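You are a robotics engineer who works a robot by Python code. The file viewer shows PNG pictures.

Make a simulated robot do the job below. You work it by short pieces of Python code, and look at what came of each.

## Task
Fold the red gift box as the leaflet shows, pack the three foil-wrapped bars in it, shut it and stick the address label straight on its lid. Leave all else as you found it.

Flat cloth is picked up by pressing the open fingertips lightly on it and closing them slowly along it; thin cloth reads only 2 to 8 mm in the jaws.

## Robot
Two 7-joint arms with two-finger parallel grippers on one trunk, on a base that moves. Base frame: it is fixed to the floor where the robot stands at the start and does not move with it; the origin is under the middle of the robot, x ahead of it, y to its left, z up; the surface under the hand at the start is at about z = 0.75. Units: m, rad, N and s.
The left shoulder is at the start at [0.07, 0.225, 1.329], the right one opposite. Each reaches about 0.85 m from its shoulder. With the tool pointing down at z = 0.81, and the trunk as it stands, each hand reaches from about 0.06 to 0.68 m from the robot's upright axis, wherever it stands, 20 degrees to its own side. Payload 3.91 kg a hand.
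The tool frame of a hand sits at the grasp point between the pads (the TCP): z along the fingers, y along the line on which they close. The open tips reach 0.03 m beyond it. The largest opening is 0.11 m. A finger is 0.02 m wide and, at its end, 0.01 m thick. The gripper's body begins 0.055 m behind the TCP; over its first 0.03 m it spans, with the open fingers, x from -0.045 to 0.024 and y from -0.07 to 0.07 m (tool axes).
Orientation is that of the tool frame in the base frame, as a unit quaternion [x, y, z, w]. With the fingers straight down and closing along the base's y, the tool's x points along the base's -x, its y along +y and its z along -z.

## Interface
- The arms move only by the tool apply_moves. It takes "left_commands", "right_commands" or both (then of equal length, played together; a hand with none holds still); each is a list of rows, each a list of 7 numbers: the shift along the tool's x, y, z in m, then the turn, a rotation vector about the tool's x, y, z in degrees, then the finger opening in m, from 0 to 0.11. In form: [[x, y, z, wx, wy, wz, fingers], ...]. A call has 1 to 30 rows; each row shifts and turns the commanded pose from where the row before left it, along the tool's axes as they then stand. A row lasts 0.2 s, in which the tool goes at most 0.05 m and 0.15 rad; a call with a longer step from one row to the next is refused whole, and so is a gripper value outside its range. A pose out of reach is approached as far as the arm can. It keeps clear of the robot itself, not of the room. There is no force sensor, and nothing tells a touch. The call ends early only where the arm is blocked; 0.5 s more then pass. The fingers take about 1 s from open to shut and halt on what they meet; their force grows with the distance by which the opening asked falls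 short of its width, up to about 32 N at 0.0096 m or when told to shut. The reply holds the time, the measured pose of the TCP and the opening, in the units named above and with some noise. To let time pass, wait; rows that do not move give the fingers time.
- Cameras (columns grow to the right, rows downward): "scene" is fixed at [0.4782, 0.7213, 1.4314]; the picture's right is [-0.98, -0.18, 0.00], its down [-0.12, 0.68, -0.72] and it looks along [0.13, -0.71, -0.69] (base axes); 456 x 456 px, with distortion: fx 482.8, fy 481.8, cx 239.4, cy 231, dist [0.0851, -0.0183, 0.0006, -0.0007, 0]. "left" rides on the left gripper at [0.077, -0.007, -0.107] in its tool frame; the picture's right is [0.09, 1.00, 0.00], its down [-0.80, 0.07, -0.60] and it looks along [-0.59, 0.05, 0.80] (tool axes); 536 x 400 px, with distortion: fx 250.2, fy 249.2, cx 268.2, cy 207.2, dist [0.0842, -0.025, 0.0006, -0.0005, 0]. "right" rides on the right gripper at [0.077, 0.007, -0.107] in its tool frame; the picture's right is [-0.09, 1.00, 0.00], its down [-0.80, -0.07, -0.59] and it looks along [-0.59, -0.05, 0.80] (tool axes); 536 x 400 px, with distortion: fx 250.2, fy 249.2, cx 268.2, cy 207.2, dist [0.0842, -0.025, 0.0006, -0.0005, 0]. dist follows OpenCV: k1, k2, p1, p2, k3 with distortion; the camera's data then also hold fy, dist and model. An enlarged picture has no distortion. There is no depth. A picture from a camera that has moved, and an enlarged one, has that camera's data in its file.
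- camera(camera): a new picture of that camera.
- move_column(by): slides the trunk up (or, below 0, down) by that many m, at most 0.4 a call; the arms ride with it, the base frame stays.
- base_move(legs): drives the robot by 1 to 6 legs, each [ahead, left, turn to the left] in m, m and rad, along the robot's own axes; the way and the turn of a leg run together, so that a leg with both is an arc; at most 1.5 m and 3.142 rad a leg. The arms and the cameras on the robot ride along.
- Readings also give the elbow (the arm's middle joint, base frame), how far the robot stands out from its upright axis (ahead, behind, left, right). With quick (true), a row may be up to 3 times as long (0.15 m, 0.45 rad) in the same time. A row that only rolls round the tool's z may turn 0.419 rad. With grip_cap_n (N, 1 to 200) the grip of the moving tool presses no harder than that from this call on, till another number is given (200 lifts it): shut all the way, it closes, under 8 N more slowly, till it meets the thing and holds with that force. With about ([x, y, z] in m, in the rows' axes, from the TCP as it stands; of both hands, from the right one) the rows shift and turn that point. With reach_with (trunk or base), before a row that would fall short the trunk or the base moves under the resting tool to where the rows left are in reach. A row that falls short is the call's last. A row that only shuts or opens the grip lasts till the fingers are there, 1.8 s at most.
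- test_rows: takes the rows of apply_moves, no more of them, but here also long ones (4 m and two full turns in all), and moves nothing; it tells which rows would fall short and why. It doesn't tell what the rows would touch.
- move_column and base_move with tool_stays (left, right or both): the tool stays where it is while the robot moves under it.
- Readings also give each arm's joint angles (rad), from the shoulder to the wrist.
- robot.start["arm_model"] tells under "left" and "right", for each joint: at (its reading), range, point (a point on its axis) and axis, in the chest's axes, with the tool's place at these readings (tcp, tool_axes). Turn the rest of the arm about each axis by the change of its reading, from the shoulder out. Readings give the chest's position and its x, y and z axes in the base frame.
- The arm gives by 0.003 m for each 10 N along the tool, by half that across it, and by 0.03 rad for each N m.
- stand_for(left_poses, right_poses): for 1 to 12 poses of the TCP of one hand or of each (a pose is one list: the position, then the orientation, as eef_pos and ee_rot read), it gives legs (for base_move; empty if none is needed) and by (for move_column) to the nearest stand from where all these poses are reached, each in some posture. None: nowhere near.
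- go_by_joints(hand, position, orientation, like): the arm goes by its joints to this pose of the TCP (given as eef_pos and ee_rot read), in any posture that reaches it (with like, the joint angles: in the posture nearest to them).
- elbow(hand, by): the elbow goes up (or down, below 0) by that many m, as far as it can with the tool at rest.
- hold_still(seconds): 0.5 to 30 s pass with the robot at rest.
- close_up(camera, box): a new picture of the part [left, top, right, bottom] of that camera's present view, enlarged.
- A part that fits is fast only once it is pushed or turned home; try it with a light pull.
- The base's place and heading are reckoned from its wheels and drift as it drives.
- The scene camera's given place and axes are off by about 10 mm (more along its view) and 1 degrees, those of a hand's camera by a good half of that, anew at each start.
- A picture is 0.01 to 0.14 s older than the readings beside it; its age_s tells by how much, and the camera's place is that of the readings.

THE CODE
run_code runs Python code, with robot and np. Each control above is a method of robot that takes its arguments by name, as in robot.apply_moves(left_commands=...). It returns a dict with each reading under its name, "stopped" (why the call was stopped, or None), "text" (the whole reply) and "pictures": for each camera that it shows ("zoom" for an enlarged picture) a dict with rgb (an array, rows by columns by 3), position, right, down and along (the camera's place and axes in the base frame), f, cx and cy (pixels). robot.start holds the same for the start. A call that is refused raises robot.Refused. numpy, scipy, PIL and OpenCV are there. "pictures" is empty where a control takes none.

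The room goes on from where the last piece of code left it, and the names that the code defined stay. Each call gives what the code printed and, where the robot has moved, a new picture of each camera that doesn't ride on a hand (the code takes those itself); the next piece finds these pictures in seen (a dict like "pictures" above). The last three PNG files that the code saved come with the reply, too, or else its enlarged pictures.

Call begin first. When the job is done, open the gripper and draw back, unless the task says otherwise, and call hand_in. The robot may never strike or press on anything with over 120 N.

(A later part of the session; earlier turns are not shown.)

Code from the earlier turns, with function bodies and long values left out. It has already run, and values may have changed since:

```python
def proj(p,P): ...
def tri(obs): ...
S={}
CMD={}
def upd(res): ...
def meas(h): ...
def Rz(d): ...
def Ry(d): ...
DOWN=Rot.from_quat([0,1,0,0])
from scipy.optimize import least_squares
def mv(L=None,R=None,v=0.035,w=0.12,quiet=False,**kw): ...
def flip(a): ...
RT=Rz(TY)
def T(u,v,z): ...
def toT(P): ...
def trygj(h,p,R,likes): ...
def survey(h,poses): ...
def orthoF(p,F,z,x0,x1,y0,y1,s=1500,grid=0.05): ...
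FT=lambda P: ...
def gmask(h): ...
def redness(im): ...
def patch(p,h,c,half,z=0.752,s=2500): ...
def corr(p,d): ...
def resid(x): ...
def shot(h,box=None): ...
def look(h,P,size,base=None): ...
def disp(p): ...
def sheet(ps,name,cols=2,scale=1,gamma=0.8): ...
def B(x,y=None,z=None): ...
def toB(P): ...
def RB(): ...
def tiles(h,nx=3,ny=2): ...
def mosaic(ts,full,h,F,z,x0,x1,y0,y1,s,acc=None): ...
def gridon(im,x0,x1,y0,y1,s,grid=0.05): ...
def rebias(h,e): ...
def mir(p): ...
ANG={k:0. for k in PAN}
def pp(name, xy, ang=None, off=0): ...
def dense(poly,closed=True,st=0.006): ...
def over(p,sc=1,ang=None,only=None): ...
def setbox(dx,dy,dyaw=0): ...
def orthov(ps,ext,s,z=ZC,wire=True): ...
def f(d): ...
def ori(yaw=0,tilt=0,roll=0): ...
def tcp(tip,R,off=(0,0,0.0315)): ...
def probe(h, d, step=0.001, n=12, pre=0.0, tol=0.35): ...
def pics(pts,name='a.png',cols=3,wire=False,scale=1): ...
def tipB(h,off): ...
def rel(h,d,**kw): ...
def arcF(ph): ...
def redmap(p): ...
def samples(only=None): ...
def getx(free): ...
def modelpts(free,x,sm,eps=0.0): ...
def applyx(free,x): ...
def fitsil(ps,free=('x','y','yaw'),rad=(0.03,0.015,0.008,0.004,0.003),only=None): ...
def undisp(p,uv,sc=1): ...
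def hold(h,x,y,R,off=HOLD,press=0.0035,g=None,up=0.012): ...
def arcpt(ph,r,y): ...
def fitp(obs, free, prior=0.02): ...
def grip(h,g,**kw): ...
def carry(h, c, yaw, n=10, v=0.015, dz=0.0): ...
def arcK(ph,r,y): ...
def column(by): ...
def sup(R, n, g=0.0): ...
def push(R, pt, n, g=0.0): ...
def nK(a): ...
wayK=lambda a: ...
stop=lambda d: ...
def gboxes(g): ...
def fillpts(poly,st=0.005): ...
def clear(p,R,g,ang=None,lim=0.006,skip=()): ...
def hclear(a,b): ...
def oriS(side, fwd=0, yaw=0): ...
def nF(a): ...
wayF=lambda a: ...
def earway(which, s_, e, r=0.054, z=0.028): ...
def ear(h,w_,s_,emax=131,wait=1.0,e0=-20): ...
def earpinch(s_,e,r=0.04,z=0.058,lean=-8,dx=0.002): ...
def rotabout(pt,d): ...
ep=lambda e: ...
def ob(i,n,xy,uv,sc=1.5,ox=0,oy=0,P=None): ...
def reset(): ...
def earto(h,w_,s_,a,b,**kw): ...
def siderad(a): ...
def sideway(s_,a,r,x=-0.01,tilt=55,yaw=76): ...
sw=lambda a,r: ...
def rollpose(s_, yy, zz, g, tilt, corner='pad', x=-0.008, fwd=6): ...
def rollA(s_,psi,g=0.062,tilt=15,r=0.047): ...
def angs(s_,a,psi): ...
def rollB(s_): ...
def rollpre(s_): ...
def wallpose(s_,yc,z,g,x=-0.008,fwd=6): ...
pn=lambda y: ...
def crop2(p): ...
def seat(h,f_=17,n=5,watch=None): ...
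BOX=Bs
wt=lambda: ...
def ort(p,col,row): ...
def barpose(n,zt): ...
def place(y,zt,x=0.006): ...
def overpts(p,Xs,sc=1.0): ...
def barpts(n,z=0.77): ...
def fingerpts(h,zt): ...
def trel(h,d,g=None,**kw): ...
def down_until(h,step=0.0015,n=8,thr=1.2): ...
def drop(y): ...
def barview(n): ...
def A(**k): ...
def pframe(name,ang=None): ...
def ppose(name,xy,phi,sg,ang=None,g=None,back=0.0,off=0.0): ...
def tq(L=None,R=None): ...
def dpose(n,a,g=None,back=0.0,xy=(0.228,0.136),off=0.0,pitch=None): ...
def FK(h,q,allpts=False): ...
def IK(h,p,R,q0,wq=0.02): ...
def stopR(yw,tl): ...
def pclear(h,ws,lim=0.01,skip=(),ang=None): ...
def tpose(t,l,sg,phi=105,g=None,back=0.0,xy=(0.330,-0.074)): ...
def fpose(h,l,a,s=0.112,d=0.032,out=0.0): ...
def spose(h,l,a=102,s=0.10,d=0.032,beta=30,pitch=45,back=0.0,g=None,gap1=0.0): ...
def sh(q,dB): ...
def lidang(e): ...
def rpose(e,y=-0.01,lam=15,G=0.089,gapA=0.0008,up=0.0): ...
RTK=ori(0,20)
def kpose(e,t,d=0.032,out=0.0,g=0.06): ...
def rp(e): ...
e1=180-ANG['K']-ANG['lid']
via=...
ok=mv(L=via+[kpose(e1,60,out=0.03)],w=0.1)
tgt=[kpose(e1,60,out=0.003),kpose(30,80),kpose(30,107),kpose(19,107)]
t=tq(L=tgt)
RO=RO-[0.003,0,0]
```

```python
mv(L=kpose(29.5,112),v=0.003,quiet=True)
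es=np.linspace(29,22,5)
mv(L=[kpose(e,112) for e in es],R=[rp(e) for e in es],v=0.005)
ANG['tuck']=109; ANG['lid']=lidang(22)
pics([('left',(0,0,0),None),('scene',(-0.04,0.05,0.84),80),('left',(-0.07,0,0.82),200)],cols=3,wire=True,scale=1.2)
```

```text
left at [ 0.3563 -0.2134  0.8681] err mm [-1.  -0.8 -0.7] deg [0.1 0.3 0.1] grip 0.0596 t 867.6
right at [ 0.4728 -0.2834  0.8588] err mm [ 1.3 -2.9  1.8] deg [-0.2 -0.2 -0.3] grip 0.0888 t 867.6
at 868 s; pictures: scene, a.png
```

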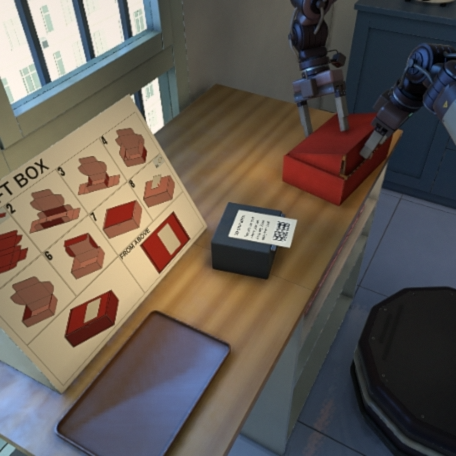

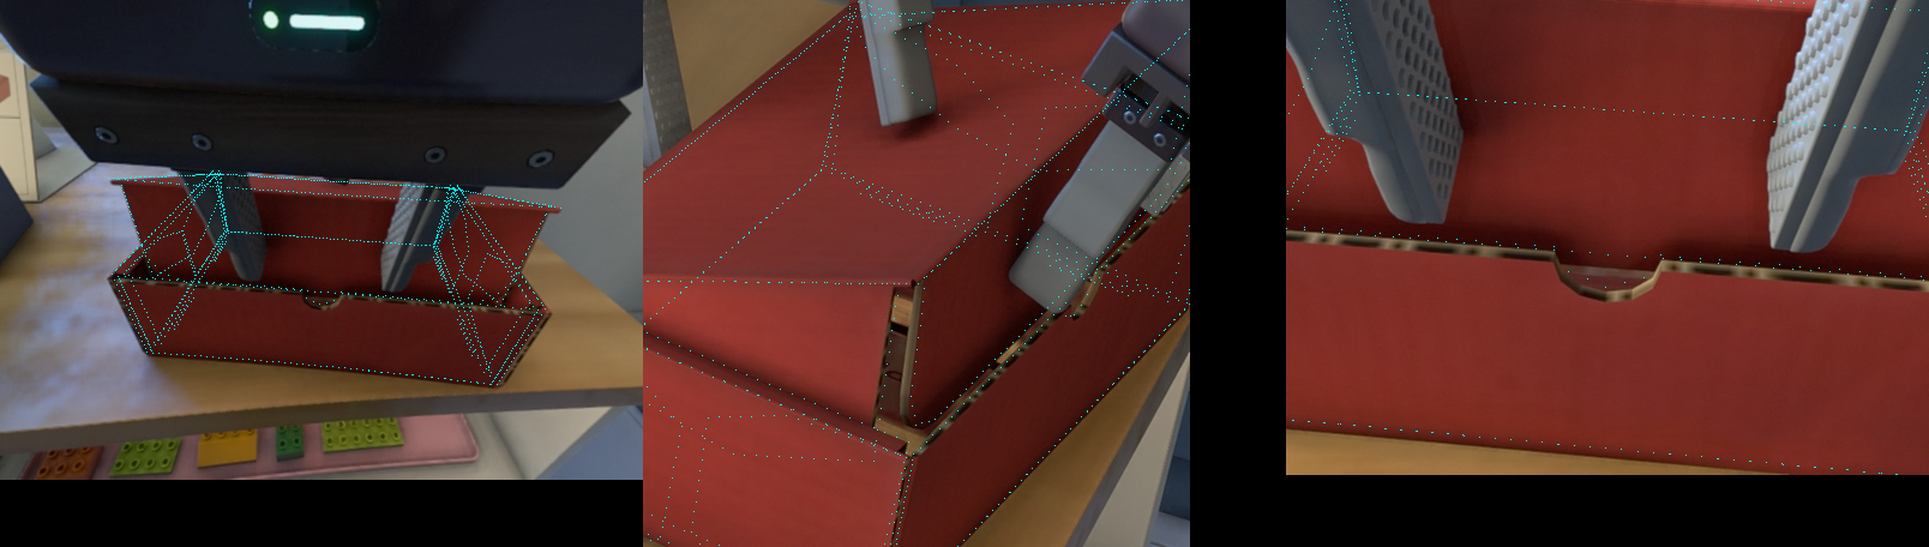

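```python
RO=RO+[0,0,-0.0015]
mv(L=[kpose(e,110) for e in (20.5,19)],R=[rp(e) for e in (20.5,19)],v=0.004,quiet=True)
q=tuple(CMD['left'])
mv(L=[sh(q,np.array([-0.008,0,0.002])),sh(q,np.array([-0.022,0,0.012]))],v=0.004,quiet=True)
mv(R=[rp(e) for e in np.linspace(19,8,6)[1:]],v=0.004,w=0.05)
ANG['tuck']=95; ANG['lid']=lidang(8)
pics([('left',(0,0,0),None),('scene',(-0.04,0.05,0.84),80),('right',(-0.07,0,0.82),None)],cols=3,wire=True,scale=1.2)
```

```text
right at [ 0.4612 -0.277   0.8514] err mm [-0.6 -1.3  2.1] deg [ 0.1 -0.2 -0.3] grip 0.0888 t 871.5
at 872 s; pictures: scene, a.png
```

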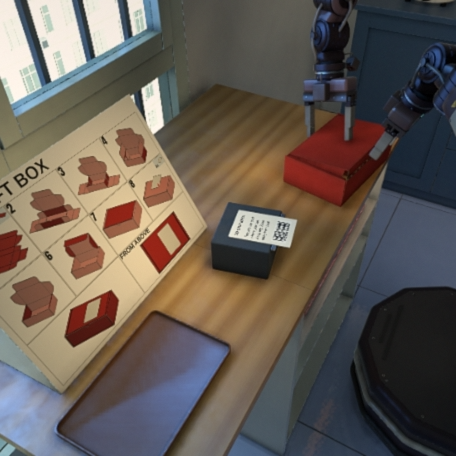

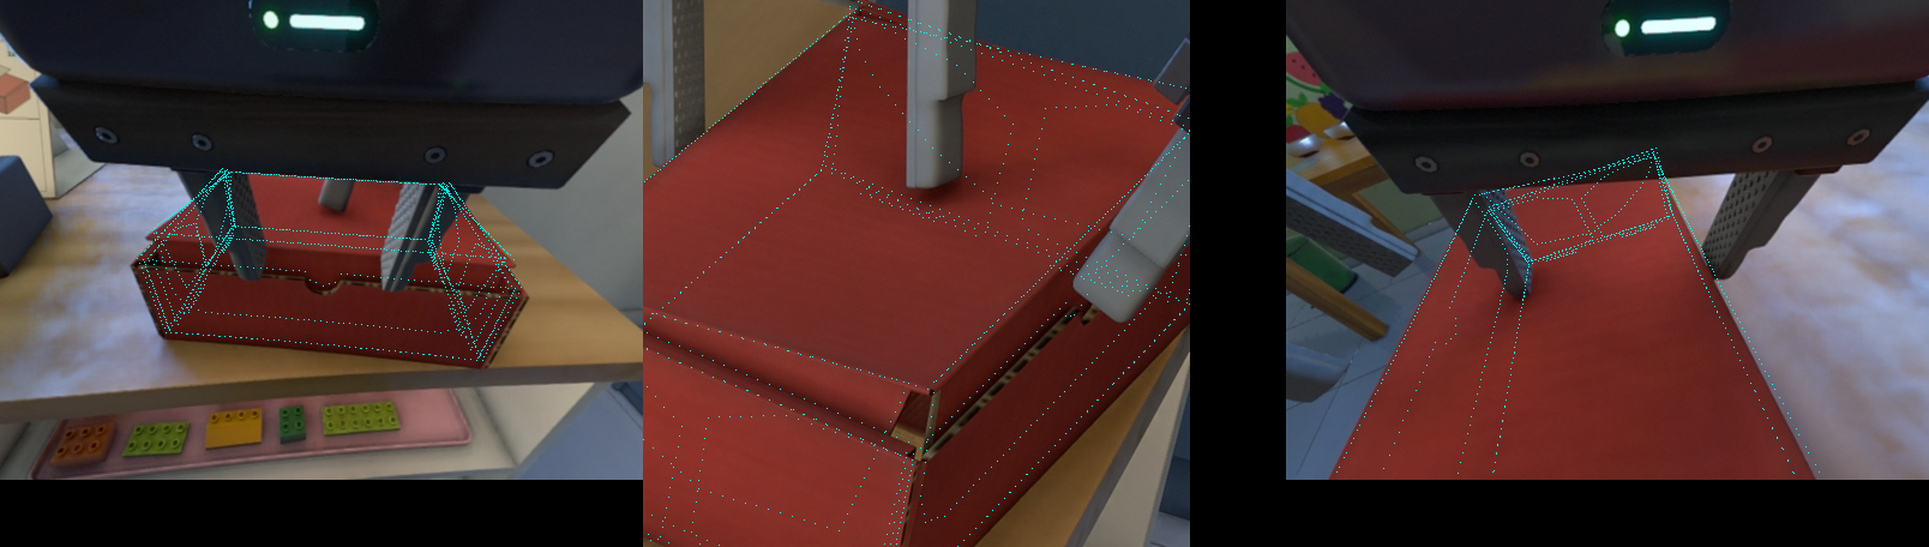

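```python
mv(R=[rp(e) for e in (6,4,2)],v=0.003,w=0.04)
mv(R=[rp(e) for e in (1,0)],v=0.003,w=0.04)
ANG['tuck']=91; ANG['lid']=lidang(0)
pics([('left',(0,0,0),None),('scene',(-0.04,0.05,0.82),80),('left',(-0.07,0,0.82),330)],cols=3,wire=False,scale=1.2)
```

```text
right at [ 0.4573 -0.2742  0.8455] err mm [-0.7 -0.4 -0.3] deg [-0.  -0.3 -0.5] grip 0.0887 t 872.4
right at [ 0.456  -0.2736  0.845 ] err mm [-0.8 -0.4  0.5] deg [ 0.  -0.1 -0.5] grip 0.0888 t 873.1
at 873 s; pictures: scene, a.png
```

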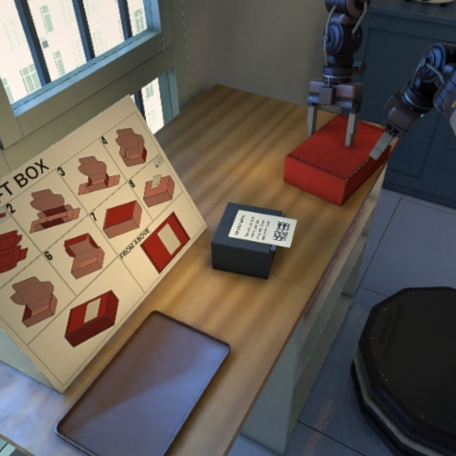

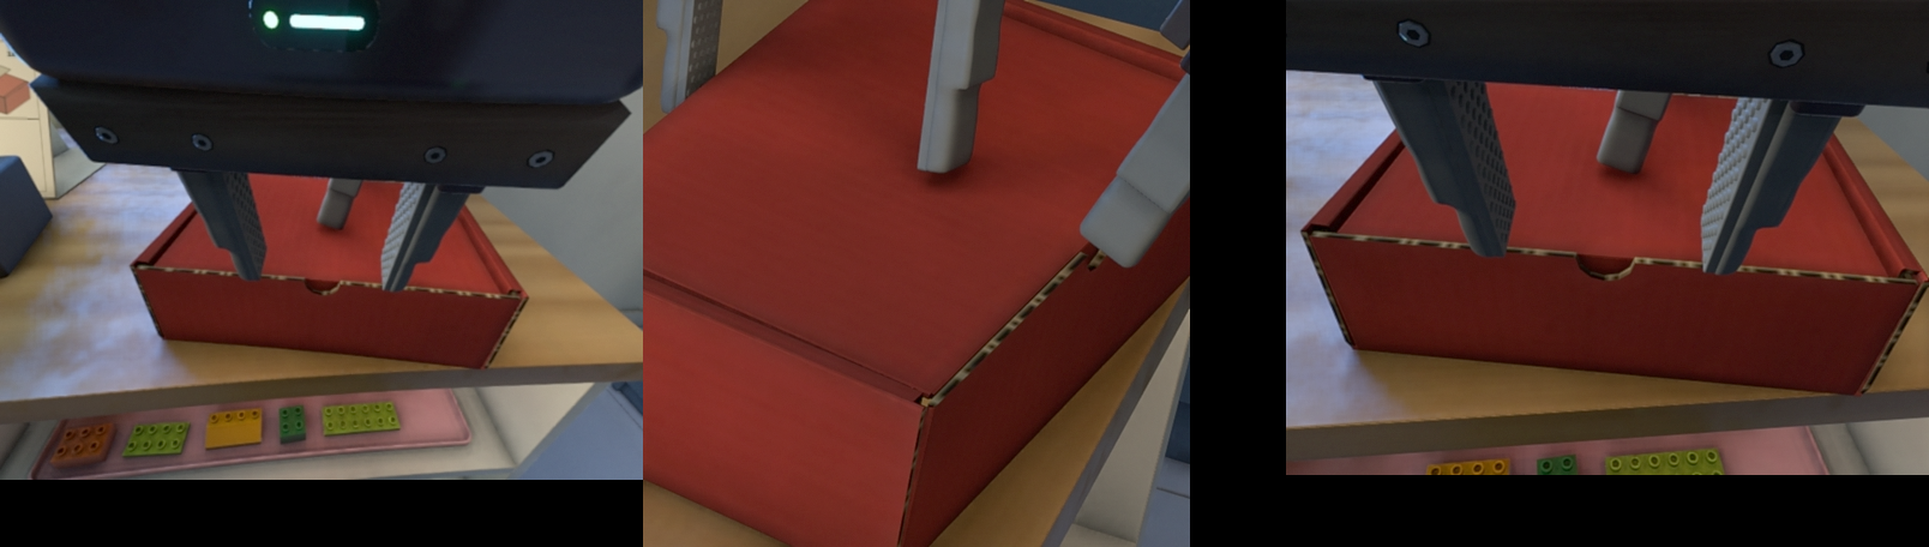

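```python
upd(robot.hold_still(seconds=8))
q=tuple(CMD['right'])
mv(R=[sh(q,np.array([0.004,0,0.004])),sh(q,np.array([0.008,0,0.04]))],v=0.004)
upd(robot.hold_still(seconds=3))
pics([('left',(0,0,0),None),('scene',(-0.04,0.05,0.82),80),('left',(-0.07,0,0.82),330)],cols=3,wire=False,scale=1.2)
```

```text
right at [ 0.4639 -0.2795  0.8834] err mm [-0.  -2.7 -1.1] deg [ 0.  -0.1 -0.5] grip 0.0888 t 884.5
at 888 s; pictures: scene, a.png
```

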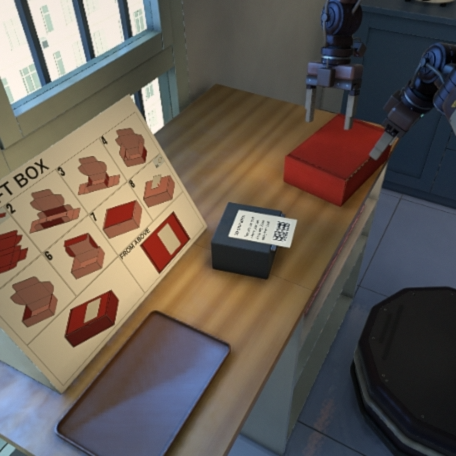

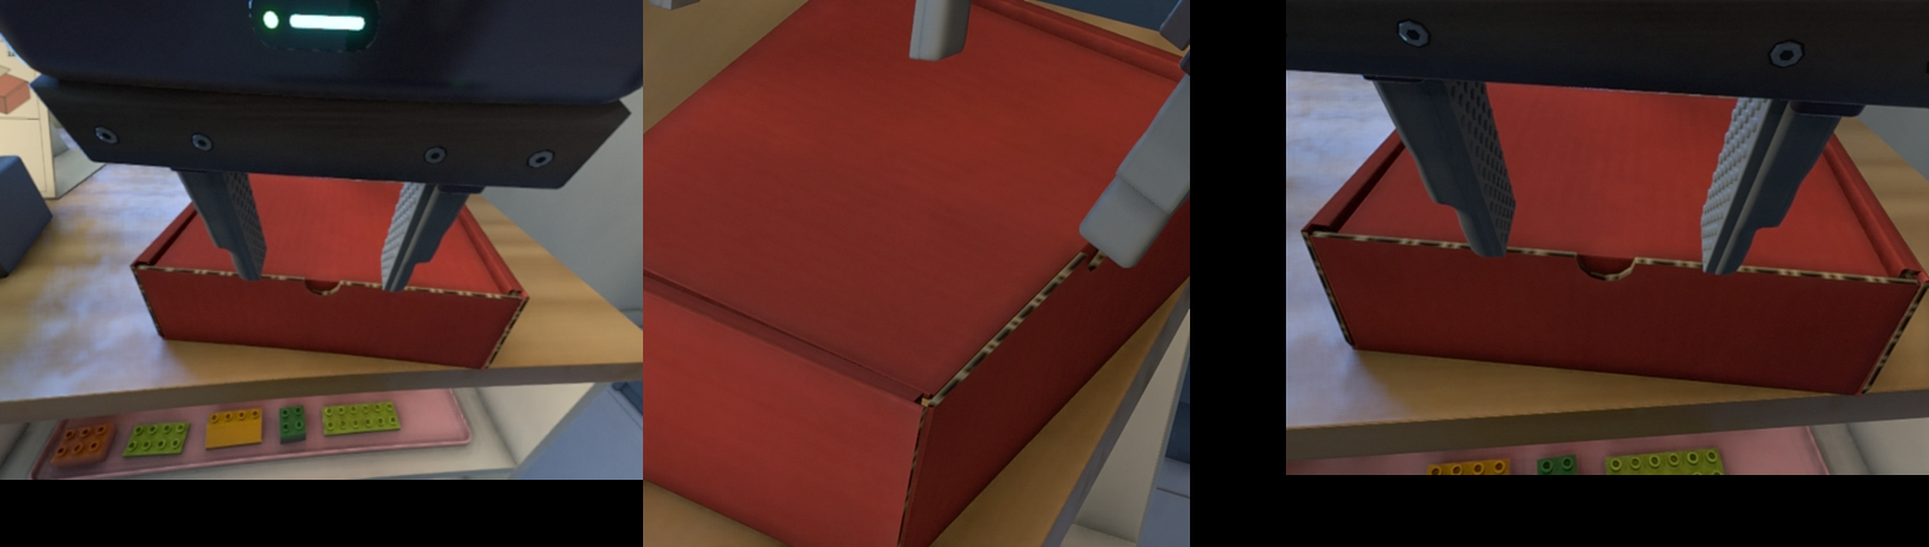

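```python
setbox(-0.003,0,0)
wr=[sh(tuple(CMD['right']),np.array([0,-0.03,0.05])),(B((0.06,-0.20,0.96)),ori(90,25),0.06)]
print(tq(R=wr)); mv(R=wr)
def fw(x,z=0.785,g=0.09): return (tcp((x,0,z),RTK,(-0.009,0,0.0305)),RTK,g)
wl=[fw(-0.095,0.84),fw(-0.095),fw(-0.078),fw(-0.0754+0.07),fw(-0.0754+0.05)]
print(tq(L=wl),pclear('left',wl[:2],0.015))
```

```text
every row is in reach
right at [ 0.3935 -0.4553  0.9609] err mm [ 0.7 -0.9  0.9] deg [ 0.  -0.4 -0.1] grip 0.0595 t 889.5
every row is in reach {}
at 890 s; pictures: scene
```

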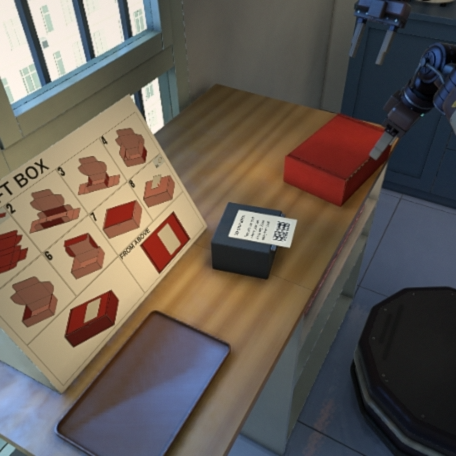

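```python
mv(L=wl[:3],v=0.015,quiet=True); mv(L=wl[3],v=0.008); mv(L=wl[4],v=0.01,quiet=True)
setbox(0.07,0,0); ANG['K']=91; ANG['lid']=89
print(toT(np.r_[BOX['c'],0]))
# viewing pose for the dispenser
RL=RT*Rz(14)*Ry(-35)*DOWN
wl=[fw(-0.10,0.87),(T(0.42,0.05,0.92),RT*Rz(-10)*Ry(-35)*DOWN,0.1),(T(0.455,0.195,0.90),RL,0.1)]
t=tq(L=wl); print(t)
if t.startswith('every'): mv(L=wl)
pics([('left',(0,0,0),None),('scene',(0,0,0.82),130),('right',(0,0,0.82),None)],cols=3,wire=True,scale=1.2)
```

```text
left at [ 0.4097 -0.2386  0.8105] err mm [ 2.2 -0.8 -0.1] deg [0.1 0.2 0.1] grip 0.0894 t 894.6
[ 0.5499 -0.1339  0.    ]
every row is in reach
left at [0.4921 0.0616 0.8998] err mm [ 1.  -0.4 -0.2] deg [-0.  -0.1  0.2] grip 0.0997 t 898.6
at 899 s; pictures: scene, a.png
```

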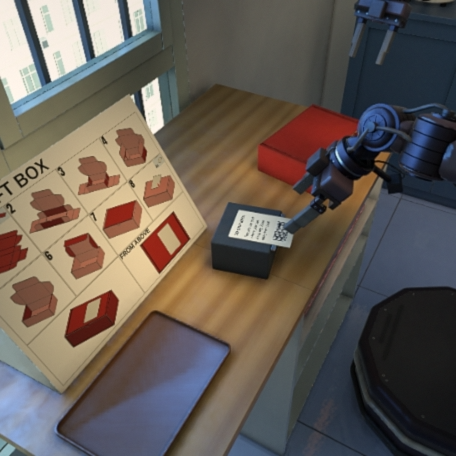

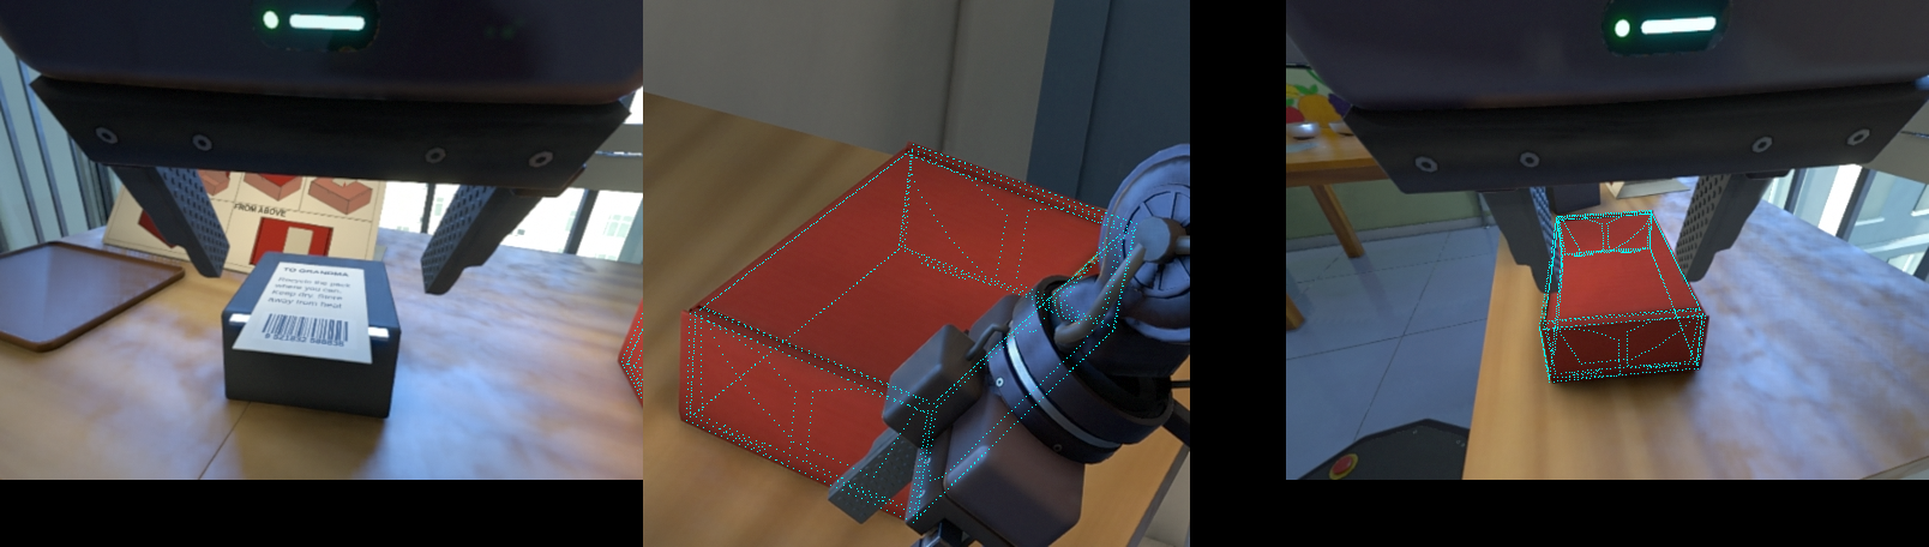

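```python
b0=shot('left'); LP=[]
LP.append(look('left',T(0.53,0.21,0.83),190,b0))
LP.append(shot('scene',[205,185,305,285]))
# second view: from the right side, low
R2=RT*Rz(60)*Ry(-50)*DOWN
wl=[(T(0.47,0.13,0.90),R2,0.1)]
t=tq(L=wl); print(t, pclear('left',wl,0.03))
R3=RT*Rz(-35)*Ry(-45)*DOWN
wl3=[(T(0.46,0.24,0.90),R3,0.1)]
print(tq(L=wl3))
mv(L=wl3)
LP.append(look('left',T(0.53,0.21,0.83),190))
sheet(LP,'a.png',cols=3,scale=1.2)
```

```text
every row is in reach {}
every row is in reach
left at [0.5107 0.1025 0.8991] err mm [ 2.4 -1.4 -0.9] deg [0.1 0.5 0.3] grip 0.0997 t 901.2
at 901 s; pictures: scene, a.png
```

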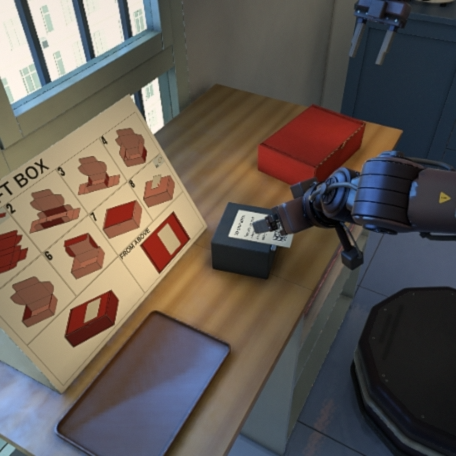

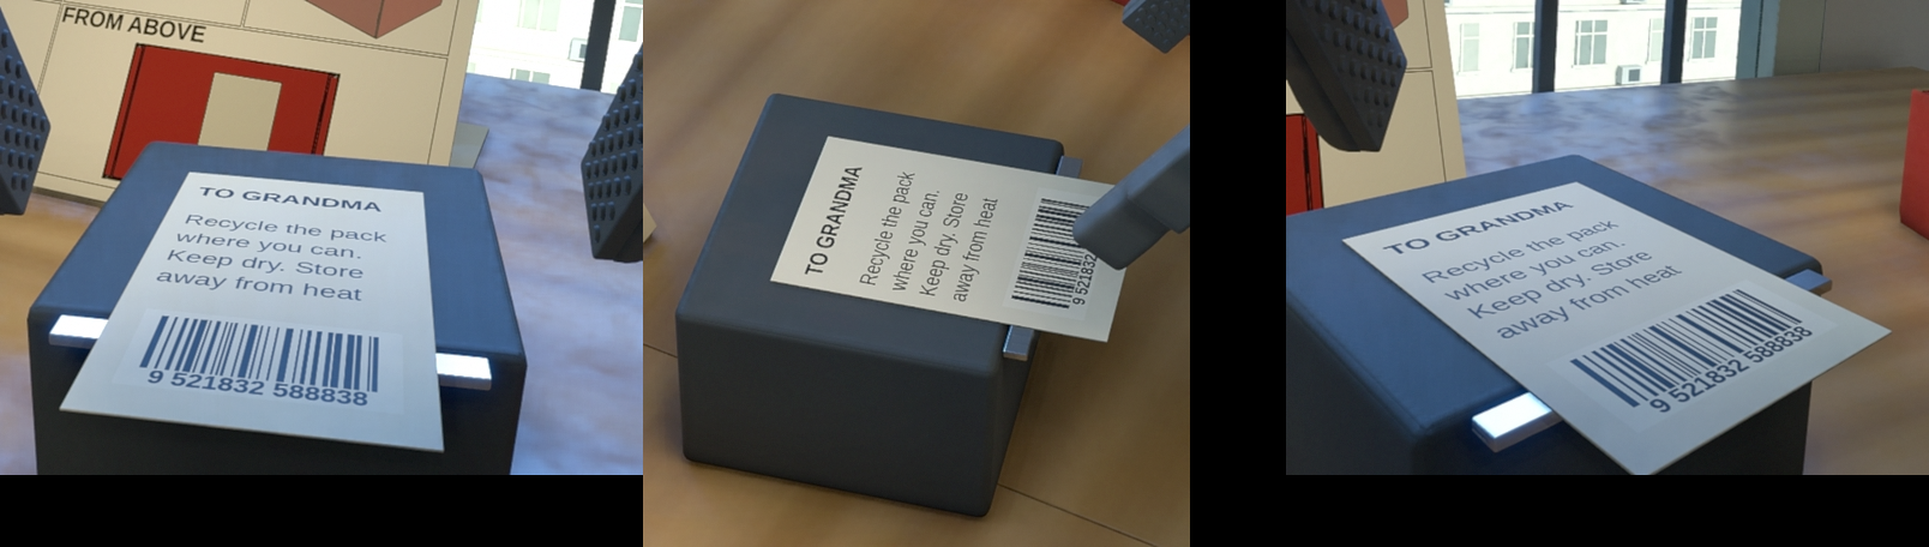

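```python
def U(p,uv,sc,ox=0,oy=0): return (p,undisp(p,[(uv[0]-ox,uv[1]-oy)],sc)[0])
PK={'fl':[(0,(188,172)),(1,(771,281)),(2,(1342,237))],'fr':[(0,(424,192)),(1,(828,137)),(2,(1580,182))],'nl':[(0,(60,408)),(1,(1108,341)),(2,(1641,477))],'nr':[(0,(443,450)),(2,(1891,331))],'bl':[(0,(49,338)),(2,(1494,441))],'br':[(0,(491,381)),(2,(1832,283))]}
LC={}
for k,v in PK.items():
    r=tri([U(LP[i],uv,1.2,643.2*i) for i,uv in v]); r2=tri([U(LP[i],uv,1.2,643.2*i) for i,uv in v if i!=1])
    LC[k]=r2[0]; print(k,toT(r[0]),np.round(r[1],1).tolist(),'| hand only',toT(r2[0]),np.round(r2[1],1).tolist())
wl=[(T(0.455,0.195,0.91),RL,0.1),(T(0.47,0.13,0.90),R2,0.1)]
t=tq(L=wl); print(t)
if t.startswith('every'): mv(L=wl)
LP.append(look('left',T(0.53,0.21,0.83),200))
sheet(LP[3:],'a.png',cols=1,scale=1.6)
```

```text
fl [0.567  0.2663 0.8248] [[-0.5, 2.2], [0.2, 0.8], [-0.8, -1.9]] | hand only [0.5669 0.2664 0.8247] [[-0.2, 1.9], [-0.5, -2.5]]
fr [0.5834 0.1916 0.8244] [[-0.8, 0.9], [0.7, 0.2], [0.7, -0.8]] | hand only [0.5824 0.1917 0.8248] [[-0.0, 0.7], [-0.2, -0.8]]
nl [0.4562 0.2416 0.8244] [[-1.2, 3.8], [-0.2, 1.5], [-3.4, -1.7]] | hand only [0.4565 0.2419 0.8239] [[-0.9, 3.0], [-1.2, -3.8]]
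nr [0.4725 0.1682 0.8239] [[-0.3, 3.0], [-1.1, -2.5]] | hand only [0.4725 0.1682 0.8239] [[-0.3, 3.0], [-1.1, -2.5]]
bl [0.4778 0.2588 0.8219] [[-0.8, 2.9], [-1.0, -4.0]] | hand only [0.4778 0.2588 0.8219] [[-0.8, 2.9], [-1.0, -4.0]]
br [0.4987 0.1617 0.8224] [[-0.1, 1.7], [-0.6, -1.5]] | hand only [0.4987 0.1617 0.8224] [[-0.1, 1.7], [-0.6, -1.5]]
every row is in reach
left at [ 0.4894 -0.0047  0.8997] err mm [ 1.8 -0.1 -0.3] deg [0.1 0.1 0.2] grip 0.0997 t 905.9
at 906 s; pictures: scene, a.png
```

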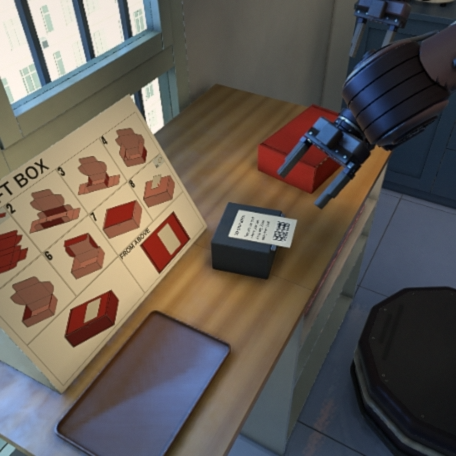

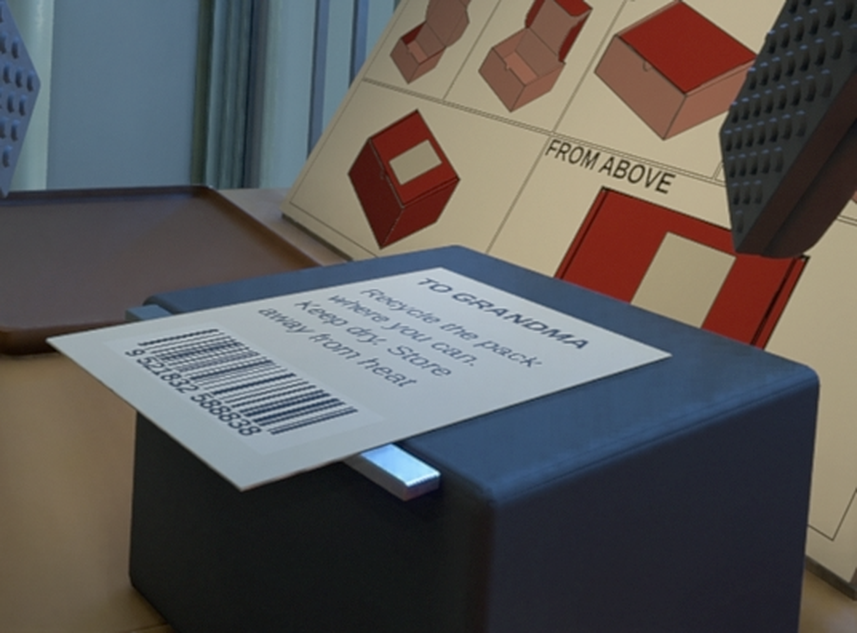

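```python
obsL={k:[U(LP[i],uv,1.2,643.2*i) for i,uv in PK[k]] for k in ('fl','fr','nl','nr')}
for k,uv in {'fl':(440,267),'fr':(671,354),'nl':(47,339),'nr':(242,489)}.items(): obsL[k].append(U(LP[3],uv,1.6))
SG={'fl':(1,1),'fr':(1,-1),'nl':(-1,1),'nr':(-1,-1)}
def f(x):
    r=[]
    for k,os_ in obsL.items():
        P=T(x[0],x[1],x[2])+(RT*Rz(x[3])).apply([SG[k][0]*x[4]/2,SG[k][1]*x[5]/2,0])
        for p,uv in os_: r+=list(proj(p,P)[0]-uv)
    return np.array(r)
s=least_squares(f,[0.52,0.217,0.824,12,0.113,0.076]); LB=s.x; print(LB,np.round(s.fun,1))
LCEN=T(*LB[:3]); RLB=RT*Rz(LB[3])
def lgrip(back=0.0,tilt=5,roll=90,dz=0.0,g=None,depth=0.017):
    R=RLB*Ry(-(90-tilt))*Rz(roll)*DOWN
    tip=LCEN+RLB.apply([-LB[4]/2+depth-back,0,dz])
    return (tip-R.apply([0,0,0.0315]),R,g)
def lput(roll,tilt=7,dz=0.014):
    R=RB()*Ry(-(90-tilt))*Rz(roll)*DOWN
    return (B((-0.04,-0.02,0.8225+dz))-R.apply([0,0,0.0315]),R,None)
for roll in (90,-90):
    q=lgrip(roll=roll); print(roll,'cam dir',RT.inv().apply(q[1].apply([1,0,0])),toT(q[0]),clear(q[0],q[1],0.03,lim=0.03))
    pre=(T(0.44,0.19,0.91),RLB*Ry(-50)*Rz(roll/2)*DOWN,0.04)
    w=[pre,lgrip(0.03,20,roll,0.05,0.04),lgrip(0.03,5,roll,0,0.03),q,lgrip(0.02,8,roll,0.05),lput(roll,dz=0.06),lput(roll)]
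    print(tq(L=w))
```

```text
[ 0.52    0.2169  0.8239 12.2168  0.1137  0.0758] [-2.   0.4 -0.3  1.4 -1.9 -3.9 -0.9  0.6 -0.   0.   0.1  1.3  1.6 -1.9 -1.7  0.9 -0.9  2.9 -1.   2.6 -1.6 -3.7 -0.6  2.6 -1.9  2.4 -2.3 -2.2 -0.4  4.5]
90 cam dir [ 0.2116 -0.9774 -0.    ] [0.4504 0.2018 0.8267] {'body|table': 9.7}
every row is in reach
-90 cam dir [-0.2116  0.9774  0.    ] [0.4504 0.2018 0.8267] {'body|table': 9.7}
left hand would fall short: row 1, 2, 3, 4, 5, 6 (row 1: joint 3, 7 at its end (1 is at the shoulder); short by 0.017 m and 0.349 rad; another posture of the arm reaches the last pose; with reach_with the robot looks for a place from which the rows are in reach)
at 906 s; pictures: scene
```

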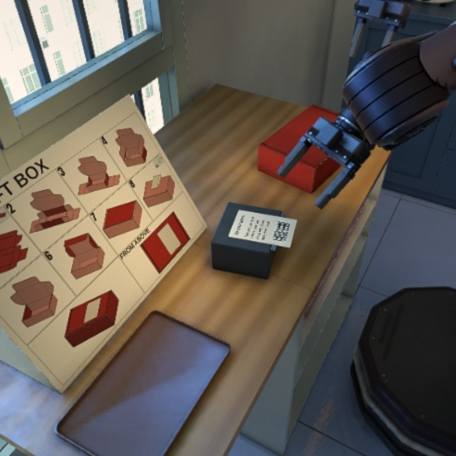

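```python
pre=(T(0.44,0.19,0.91),RLB*Ry(-50)*Rz(45)*DOWN,0.04)
w=[pre,lgrip(0.035,20,90,0.045,0.04),lgrip(0.035,6,90,0.015,0.03)]
print(tq(L=w),pclear('left',w,0.02))
mv(L=w)
mv(L=lgrip(0.025,5,90,0.001,0.03),v=0.006)
p=look('left',LCEN+RLB.apply([-0.045,0,0]),260); s_=shot('scene',[235,190,335,290])
def lpts(c=None,R=None):
    c=LCEN if c is None else c; R=RLB if R is None else R
    sq=dense(np.array([(1,1),(1,-1),(-1,-1),(-1,1)])*[LB[4]/2,LB[5]/2],st=0.004)
    return c+R.apply(np.c_[sq,np.zeros(len(sq))])
sheet([overpts(p,lpts()),overpts(s_,lpts())],'a.png',cols=2,scale=1.6)
```

```text
every row is in reach {}
left at [0.4539 0.0725 0.8414] err mm [ 0.2  0.4 -0.8] deg [0.3 0.4 0.1] grip 0.0306 t 910.3
left at [0.4634 0.0716 0.8273] err mm [-0.2  0.1 -0.4] deg [0.  0.4 0.1] grip 0.0306 t 911.3
at 911 s; pictures: scene, a.png
```

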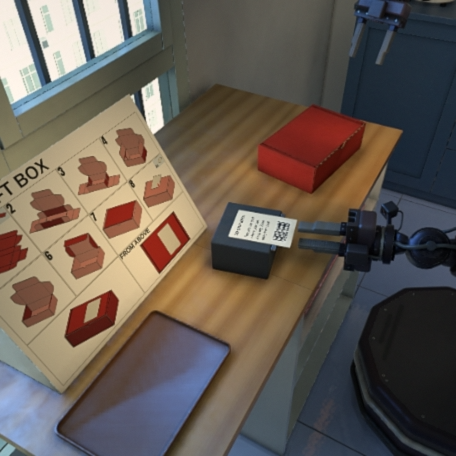

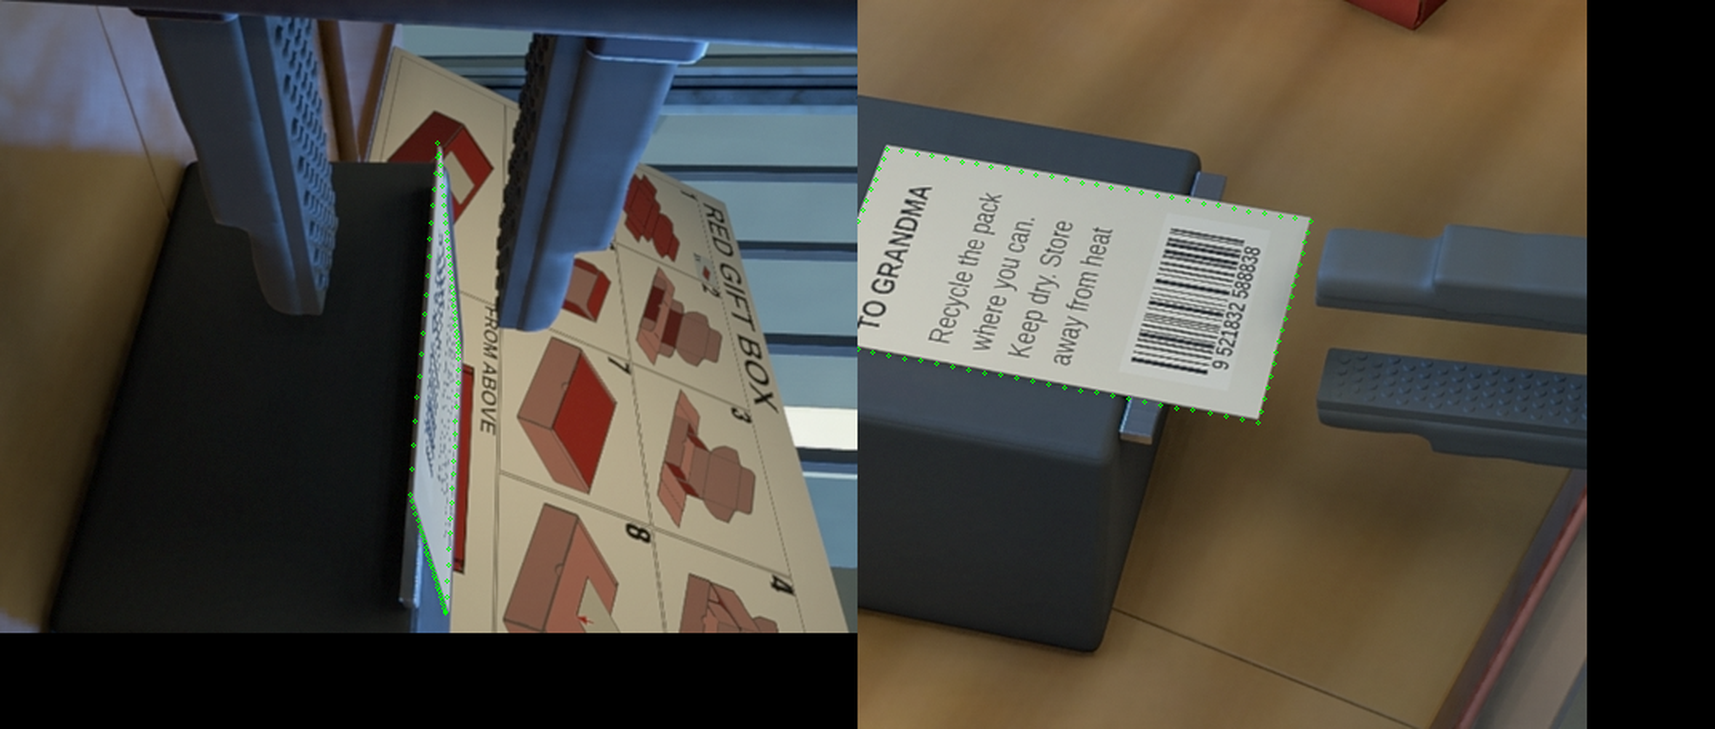

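```python
mv(L=lgrip(0.0,5,90,0.0003,0.02),v=0.006,quiet=True)
grip('left',0.008)
p=look('left',LCEN+RLB.apply([-0.045,0,0]),160); s_=shot('scene',[235,190,335,290])
sheet([p,s_],'a.png',cols=2,scale=1.6)
```

```text
left at [0.4882 0.0681 0.8253] err mm [-0.3 -1.7 -1.7] deg [0.1 0.3 0. ] grip 0.0083 t 913.9
at 914 s; pictures: scene, a.png
```

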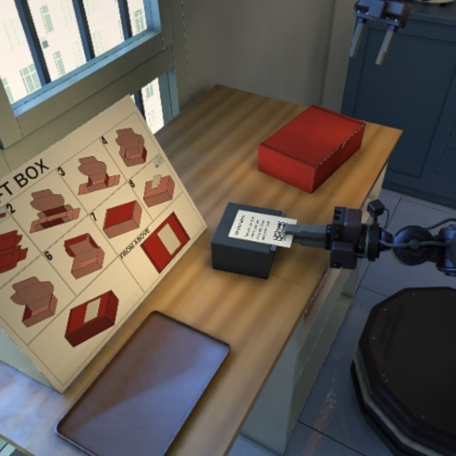

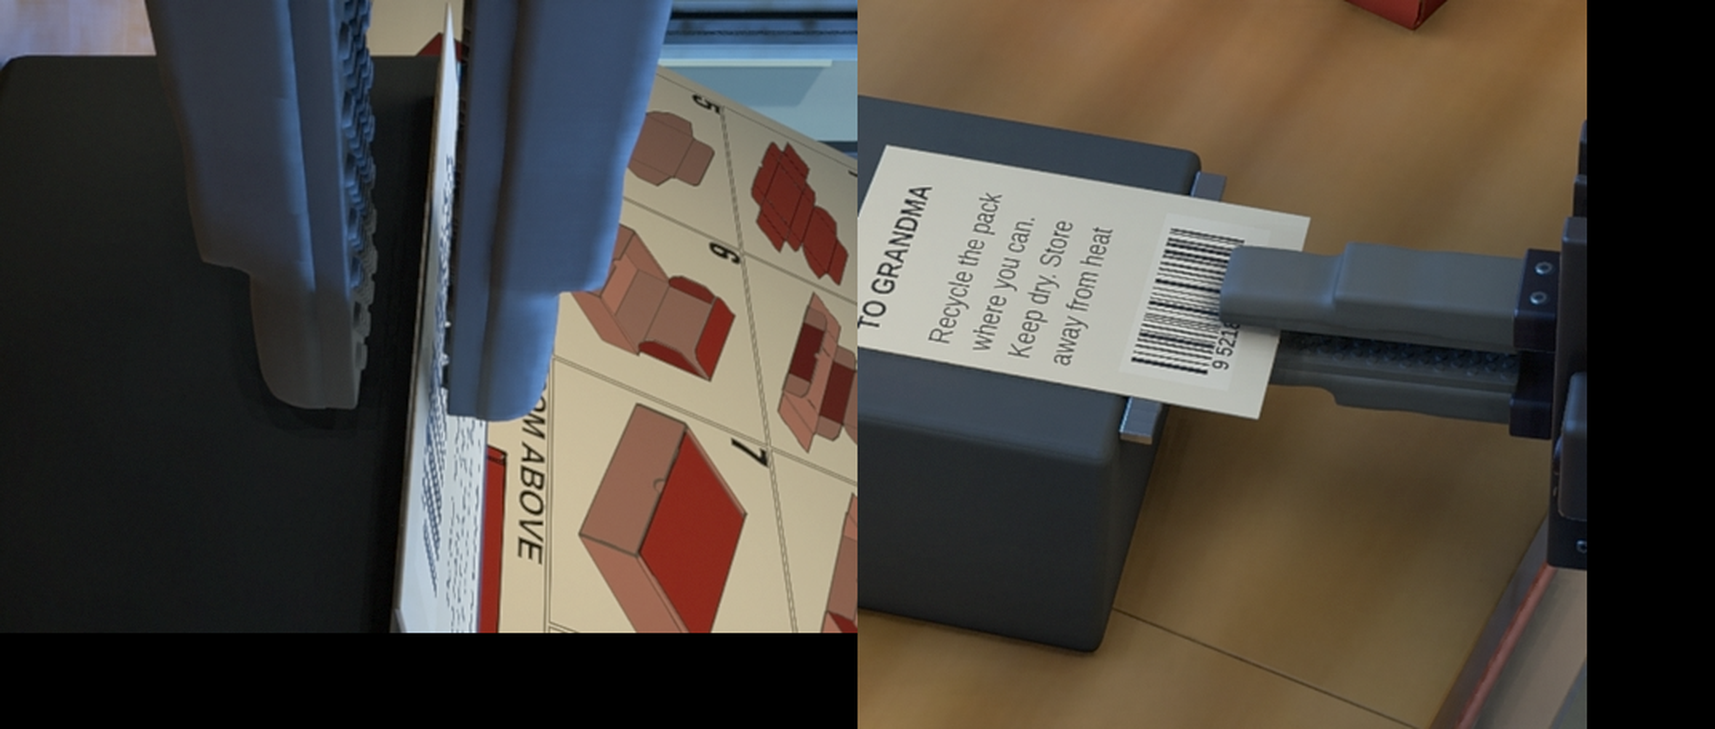

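```python
mv(L=lgrip(0.0,3,90,0.0022),v=0.003)
p0_=look('left',LCEN+RLB.apply([-0.045,0,0]),160)
grip('left',0.0,grip_cap_n=20)
p=look('left',LCEN+RLB.apply([-0.045,0,0]),160); s_=shot('scene',[205,185,315,295])
sheet([p0_,p,overpts(s_,lpts())],'a.png',cols=3,scale=1.2)
```

```text
left at [0.4883 0.068  0.8263] err mm [-0.2 -1.8 -1.5] deg [0.1 0.3 0.1] grip 0.0083 t 914.5
left at [0.4895 0.0698 0.8279] err mm [ 1.  -0.   0.1] deg [0.1 0.  0.1] grip 0.0001 t 915.1
at 915 s; pictures: scene, a.png
```

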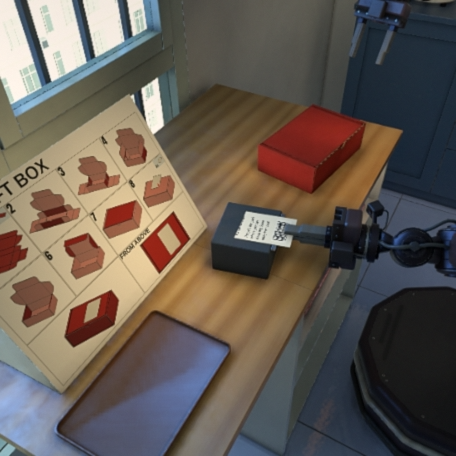

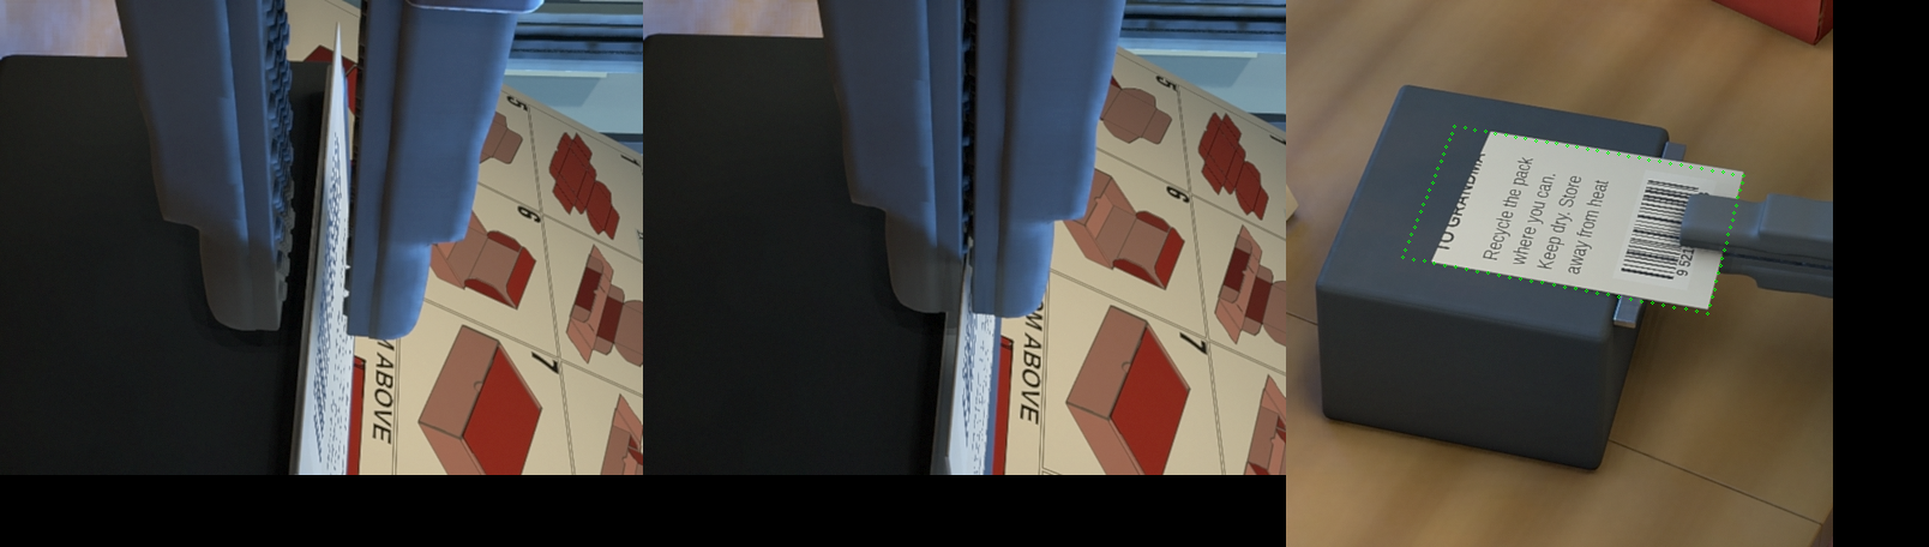

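```python
mv(L=(CMD['left'][0]+[0,0,0.008],None),v=0.002)
s1=shot('scene',[205,185,315,295])
mv(L=(CMD['left'][0]+[0,0,0.035],None),v=0.006)
p=look('left',meas('left')[0]+RLB.apply([0.06,0,0]),260); s_=shot('scene',[205,175,315,285])
sheet([s1,p,s_],'a.png',cols=3,scale=1.2)
```

```text
left at [0.4896 0.0697 0.8345] err mm [ 1.1 -0.1 -1.3] deg [0.1 0.3 0.1] grip 0.0001 t 916.3
left at [0.4877 0.0694 0.8691] err mm [-0.8 -0.4 -1.7] deg [0.2 0.5 0.1] grip 0.0001 t 917.8
at 918 s; pictures: scene, a.png
```

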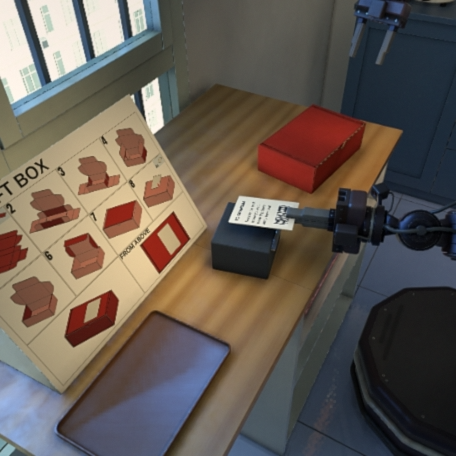

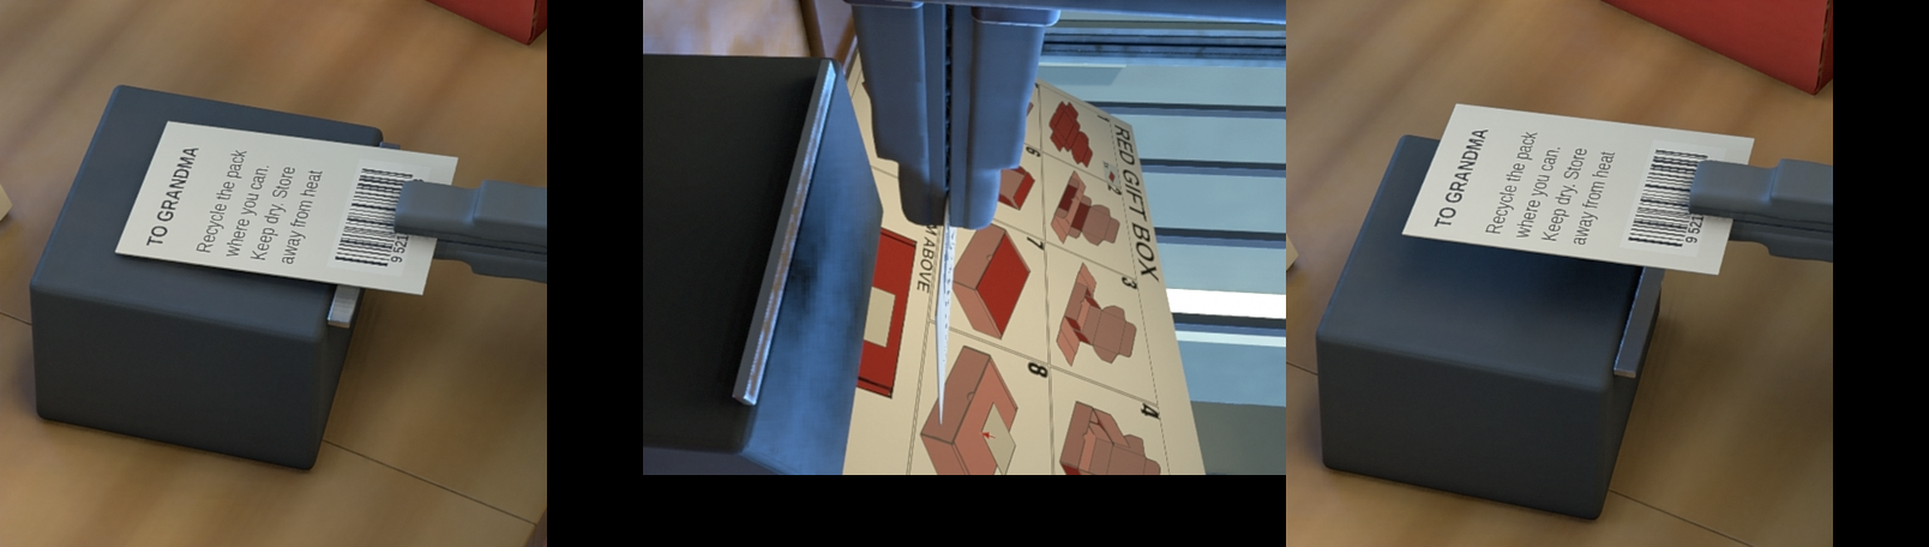

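```python
ZL=0.8226; LL,LW=LB[4],LB[5]
TGT=np.array([0.0,-0.0198])
LH=dict(far=np.array([0.0,0,0.0315+LL-0.018]),yaw=0.0)   # far-edge centre in the left tool frame
def lhold(h,tilt=9.5,dx=0.0,dy=0.0,dyaw=0.0,g=None):
    R=RB()*Rz(dyaw-LH['yaw'])*Ry(-(90-tilt))*Rz(90)*DOWN
    return (B((TGT[0]+LL/2+dx,TGT[1]+dy,ZL+h))-R.apply(LH['far']),R,g)
VT=(B((0.0,-0.01,0.99)),ori(90,-10),0.11)
wr=[(B((0.03,-0.15,1.0)),ori(90,10),0.11),VT]
wl=[(CMD['left'][0]+[0,0,0.02],None),lhold(0.06,6),lhold(0.03)]
print(tq(R=wr),tq(L=wl),pclear('left',wl,0.03),hclear(VT,lhold(0.03,g=0.0)))
mv(R=wr)
pb=shot('right')
ok=mv(L=wl,v=0.02,w=0.08)
pics([('right',(0,0,0.82),None),('scene',(0,0,0.82),130),('left',(0,0,0.82),None)],cols=3,wire=True,scale=1.2)
```

```text
every row is in reach every row is in reach {} (0.046, 'f+|body')
right at [ 0.4858 -0.2892  0.9904] err mm [-1.4 -0.   0.4] deg [ 0.  -0.2 -0.5] grip 0.1099 t 920.0
left at [ 0.4229 -0.2689  0.8723] err mm [ 1.4 -1.8 -1.3] deg [-0.2  0.3  0.3] grip 0.0001 t 924.5
at 925 s; pictures: scene, a.png
```

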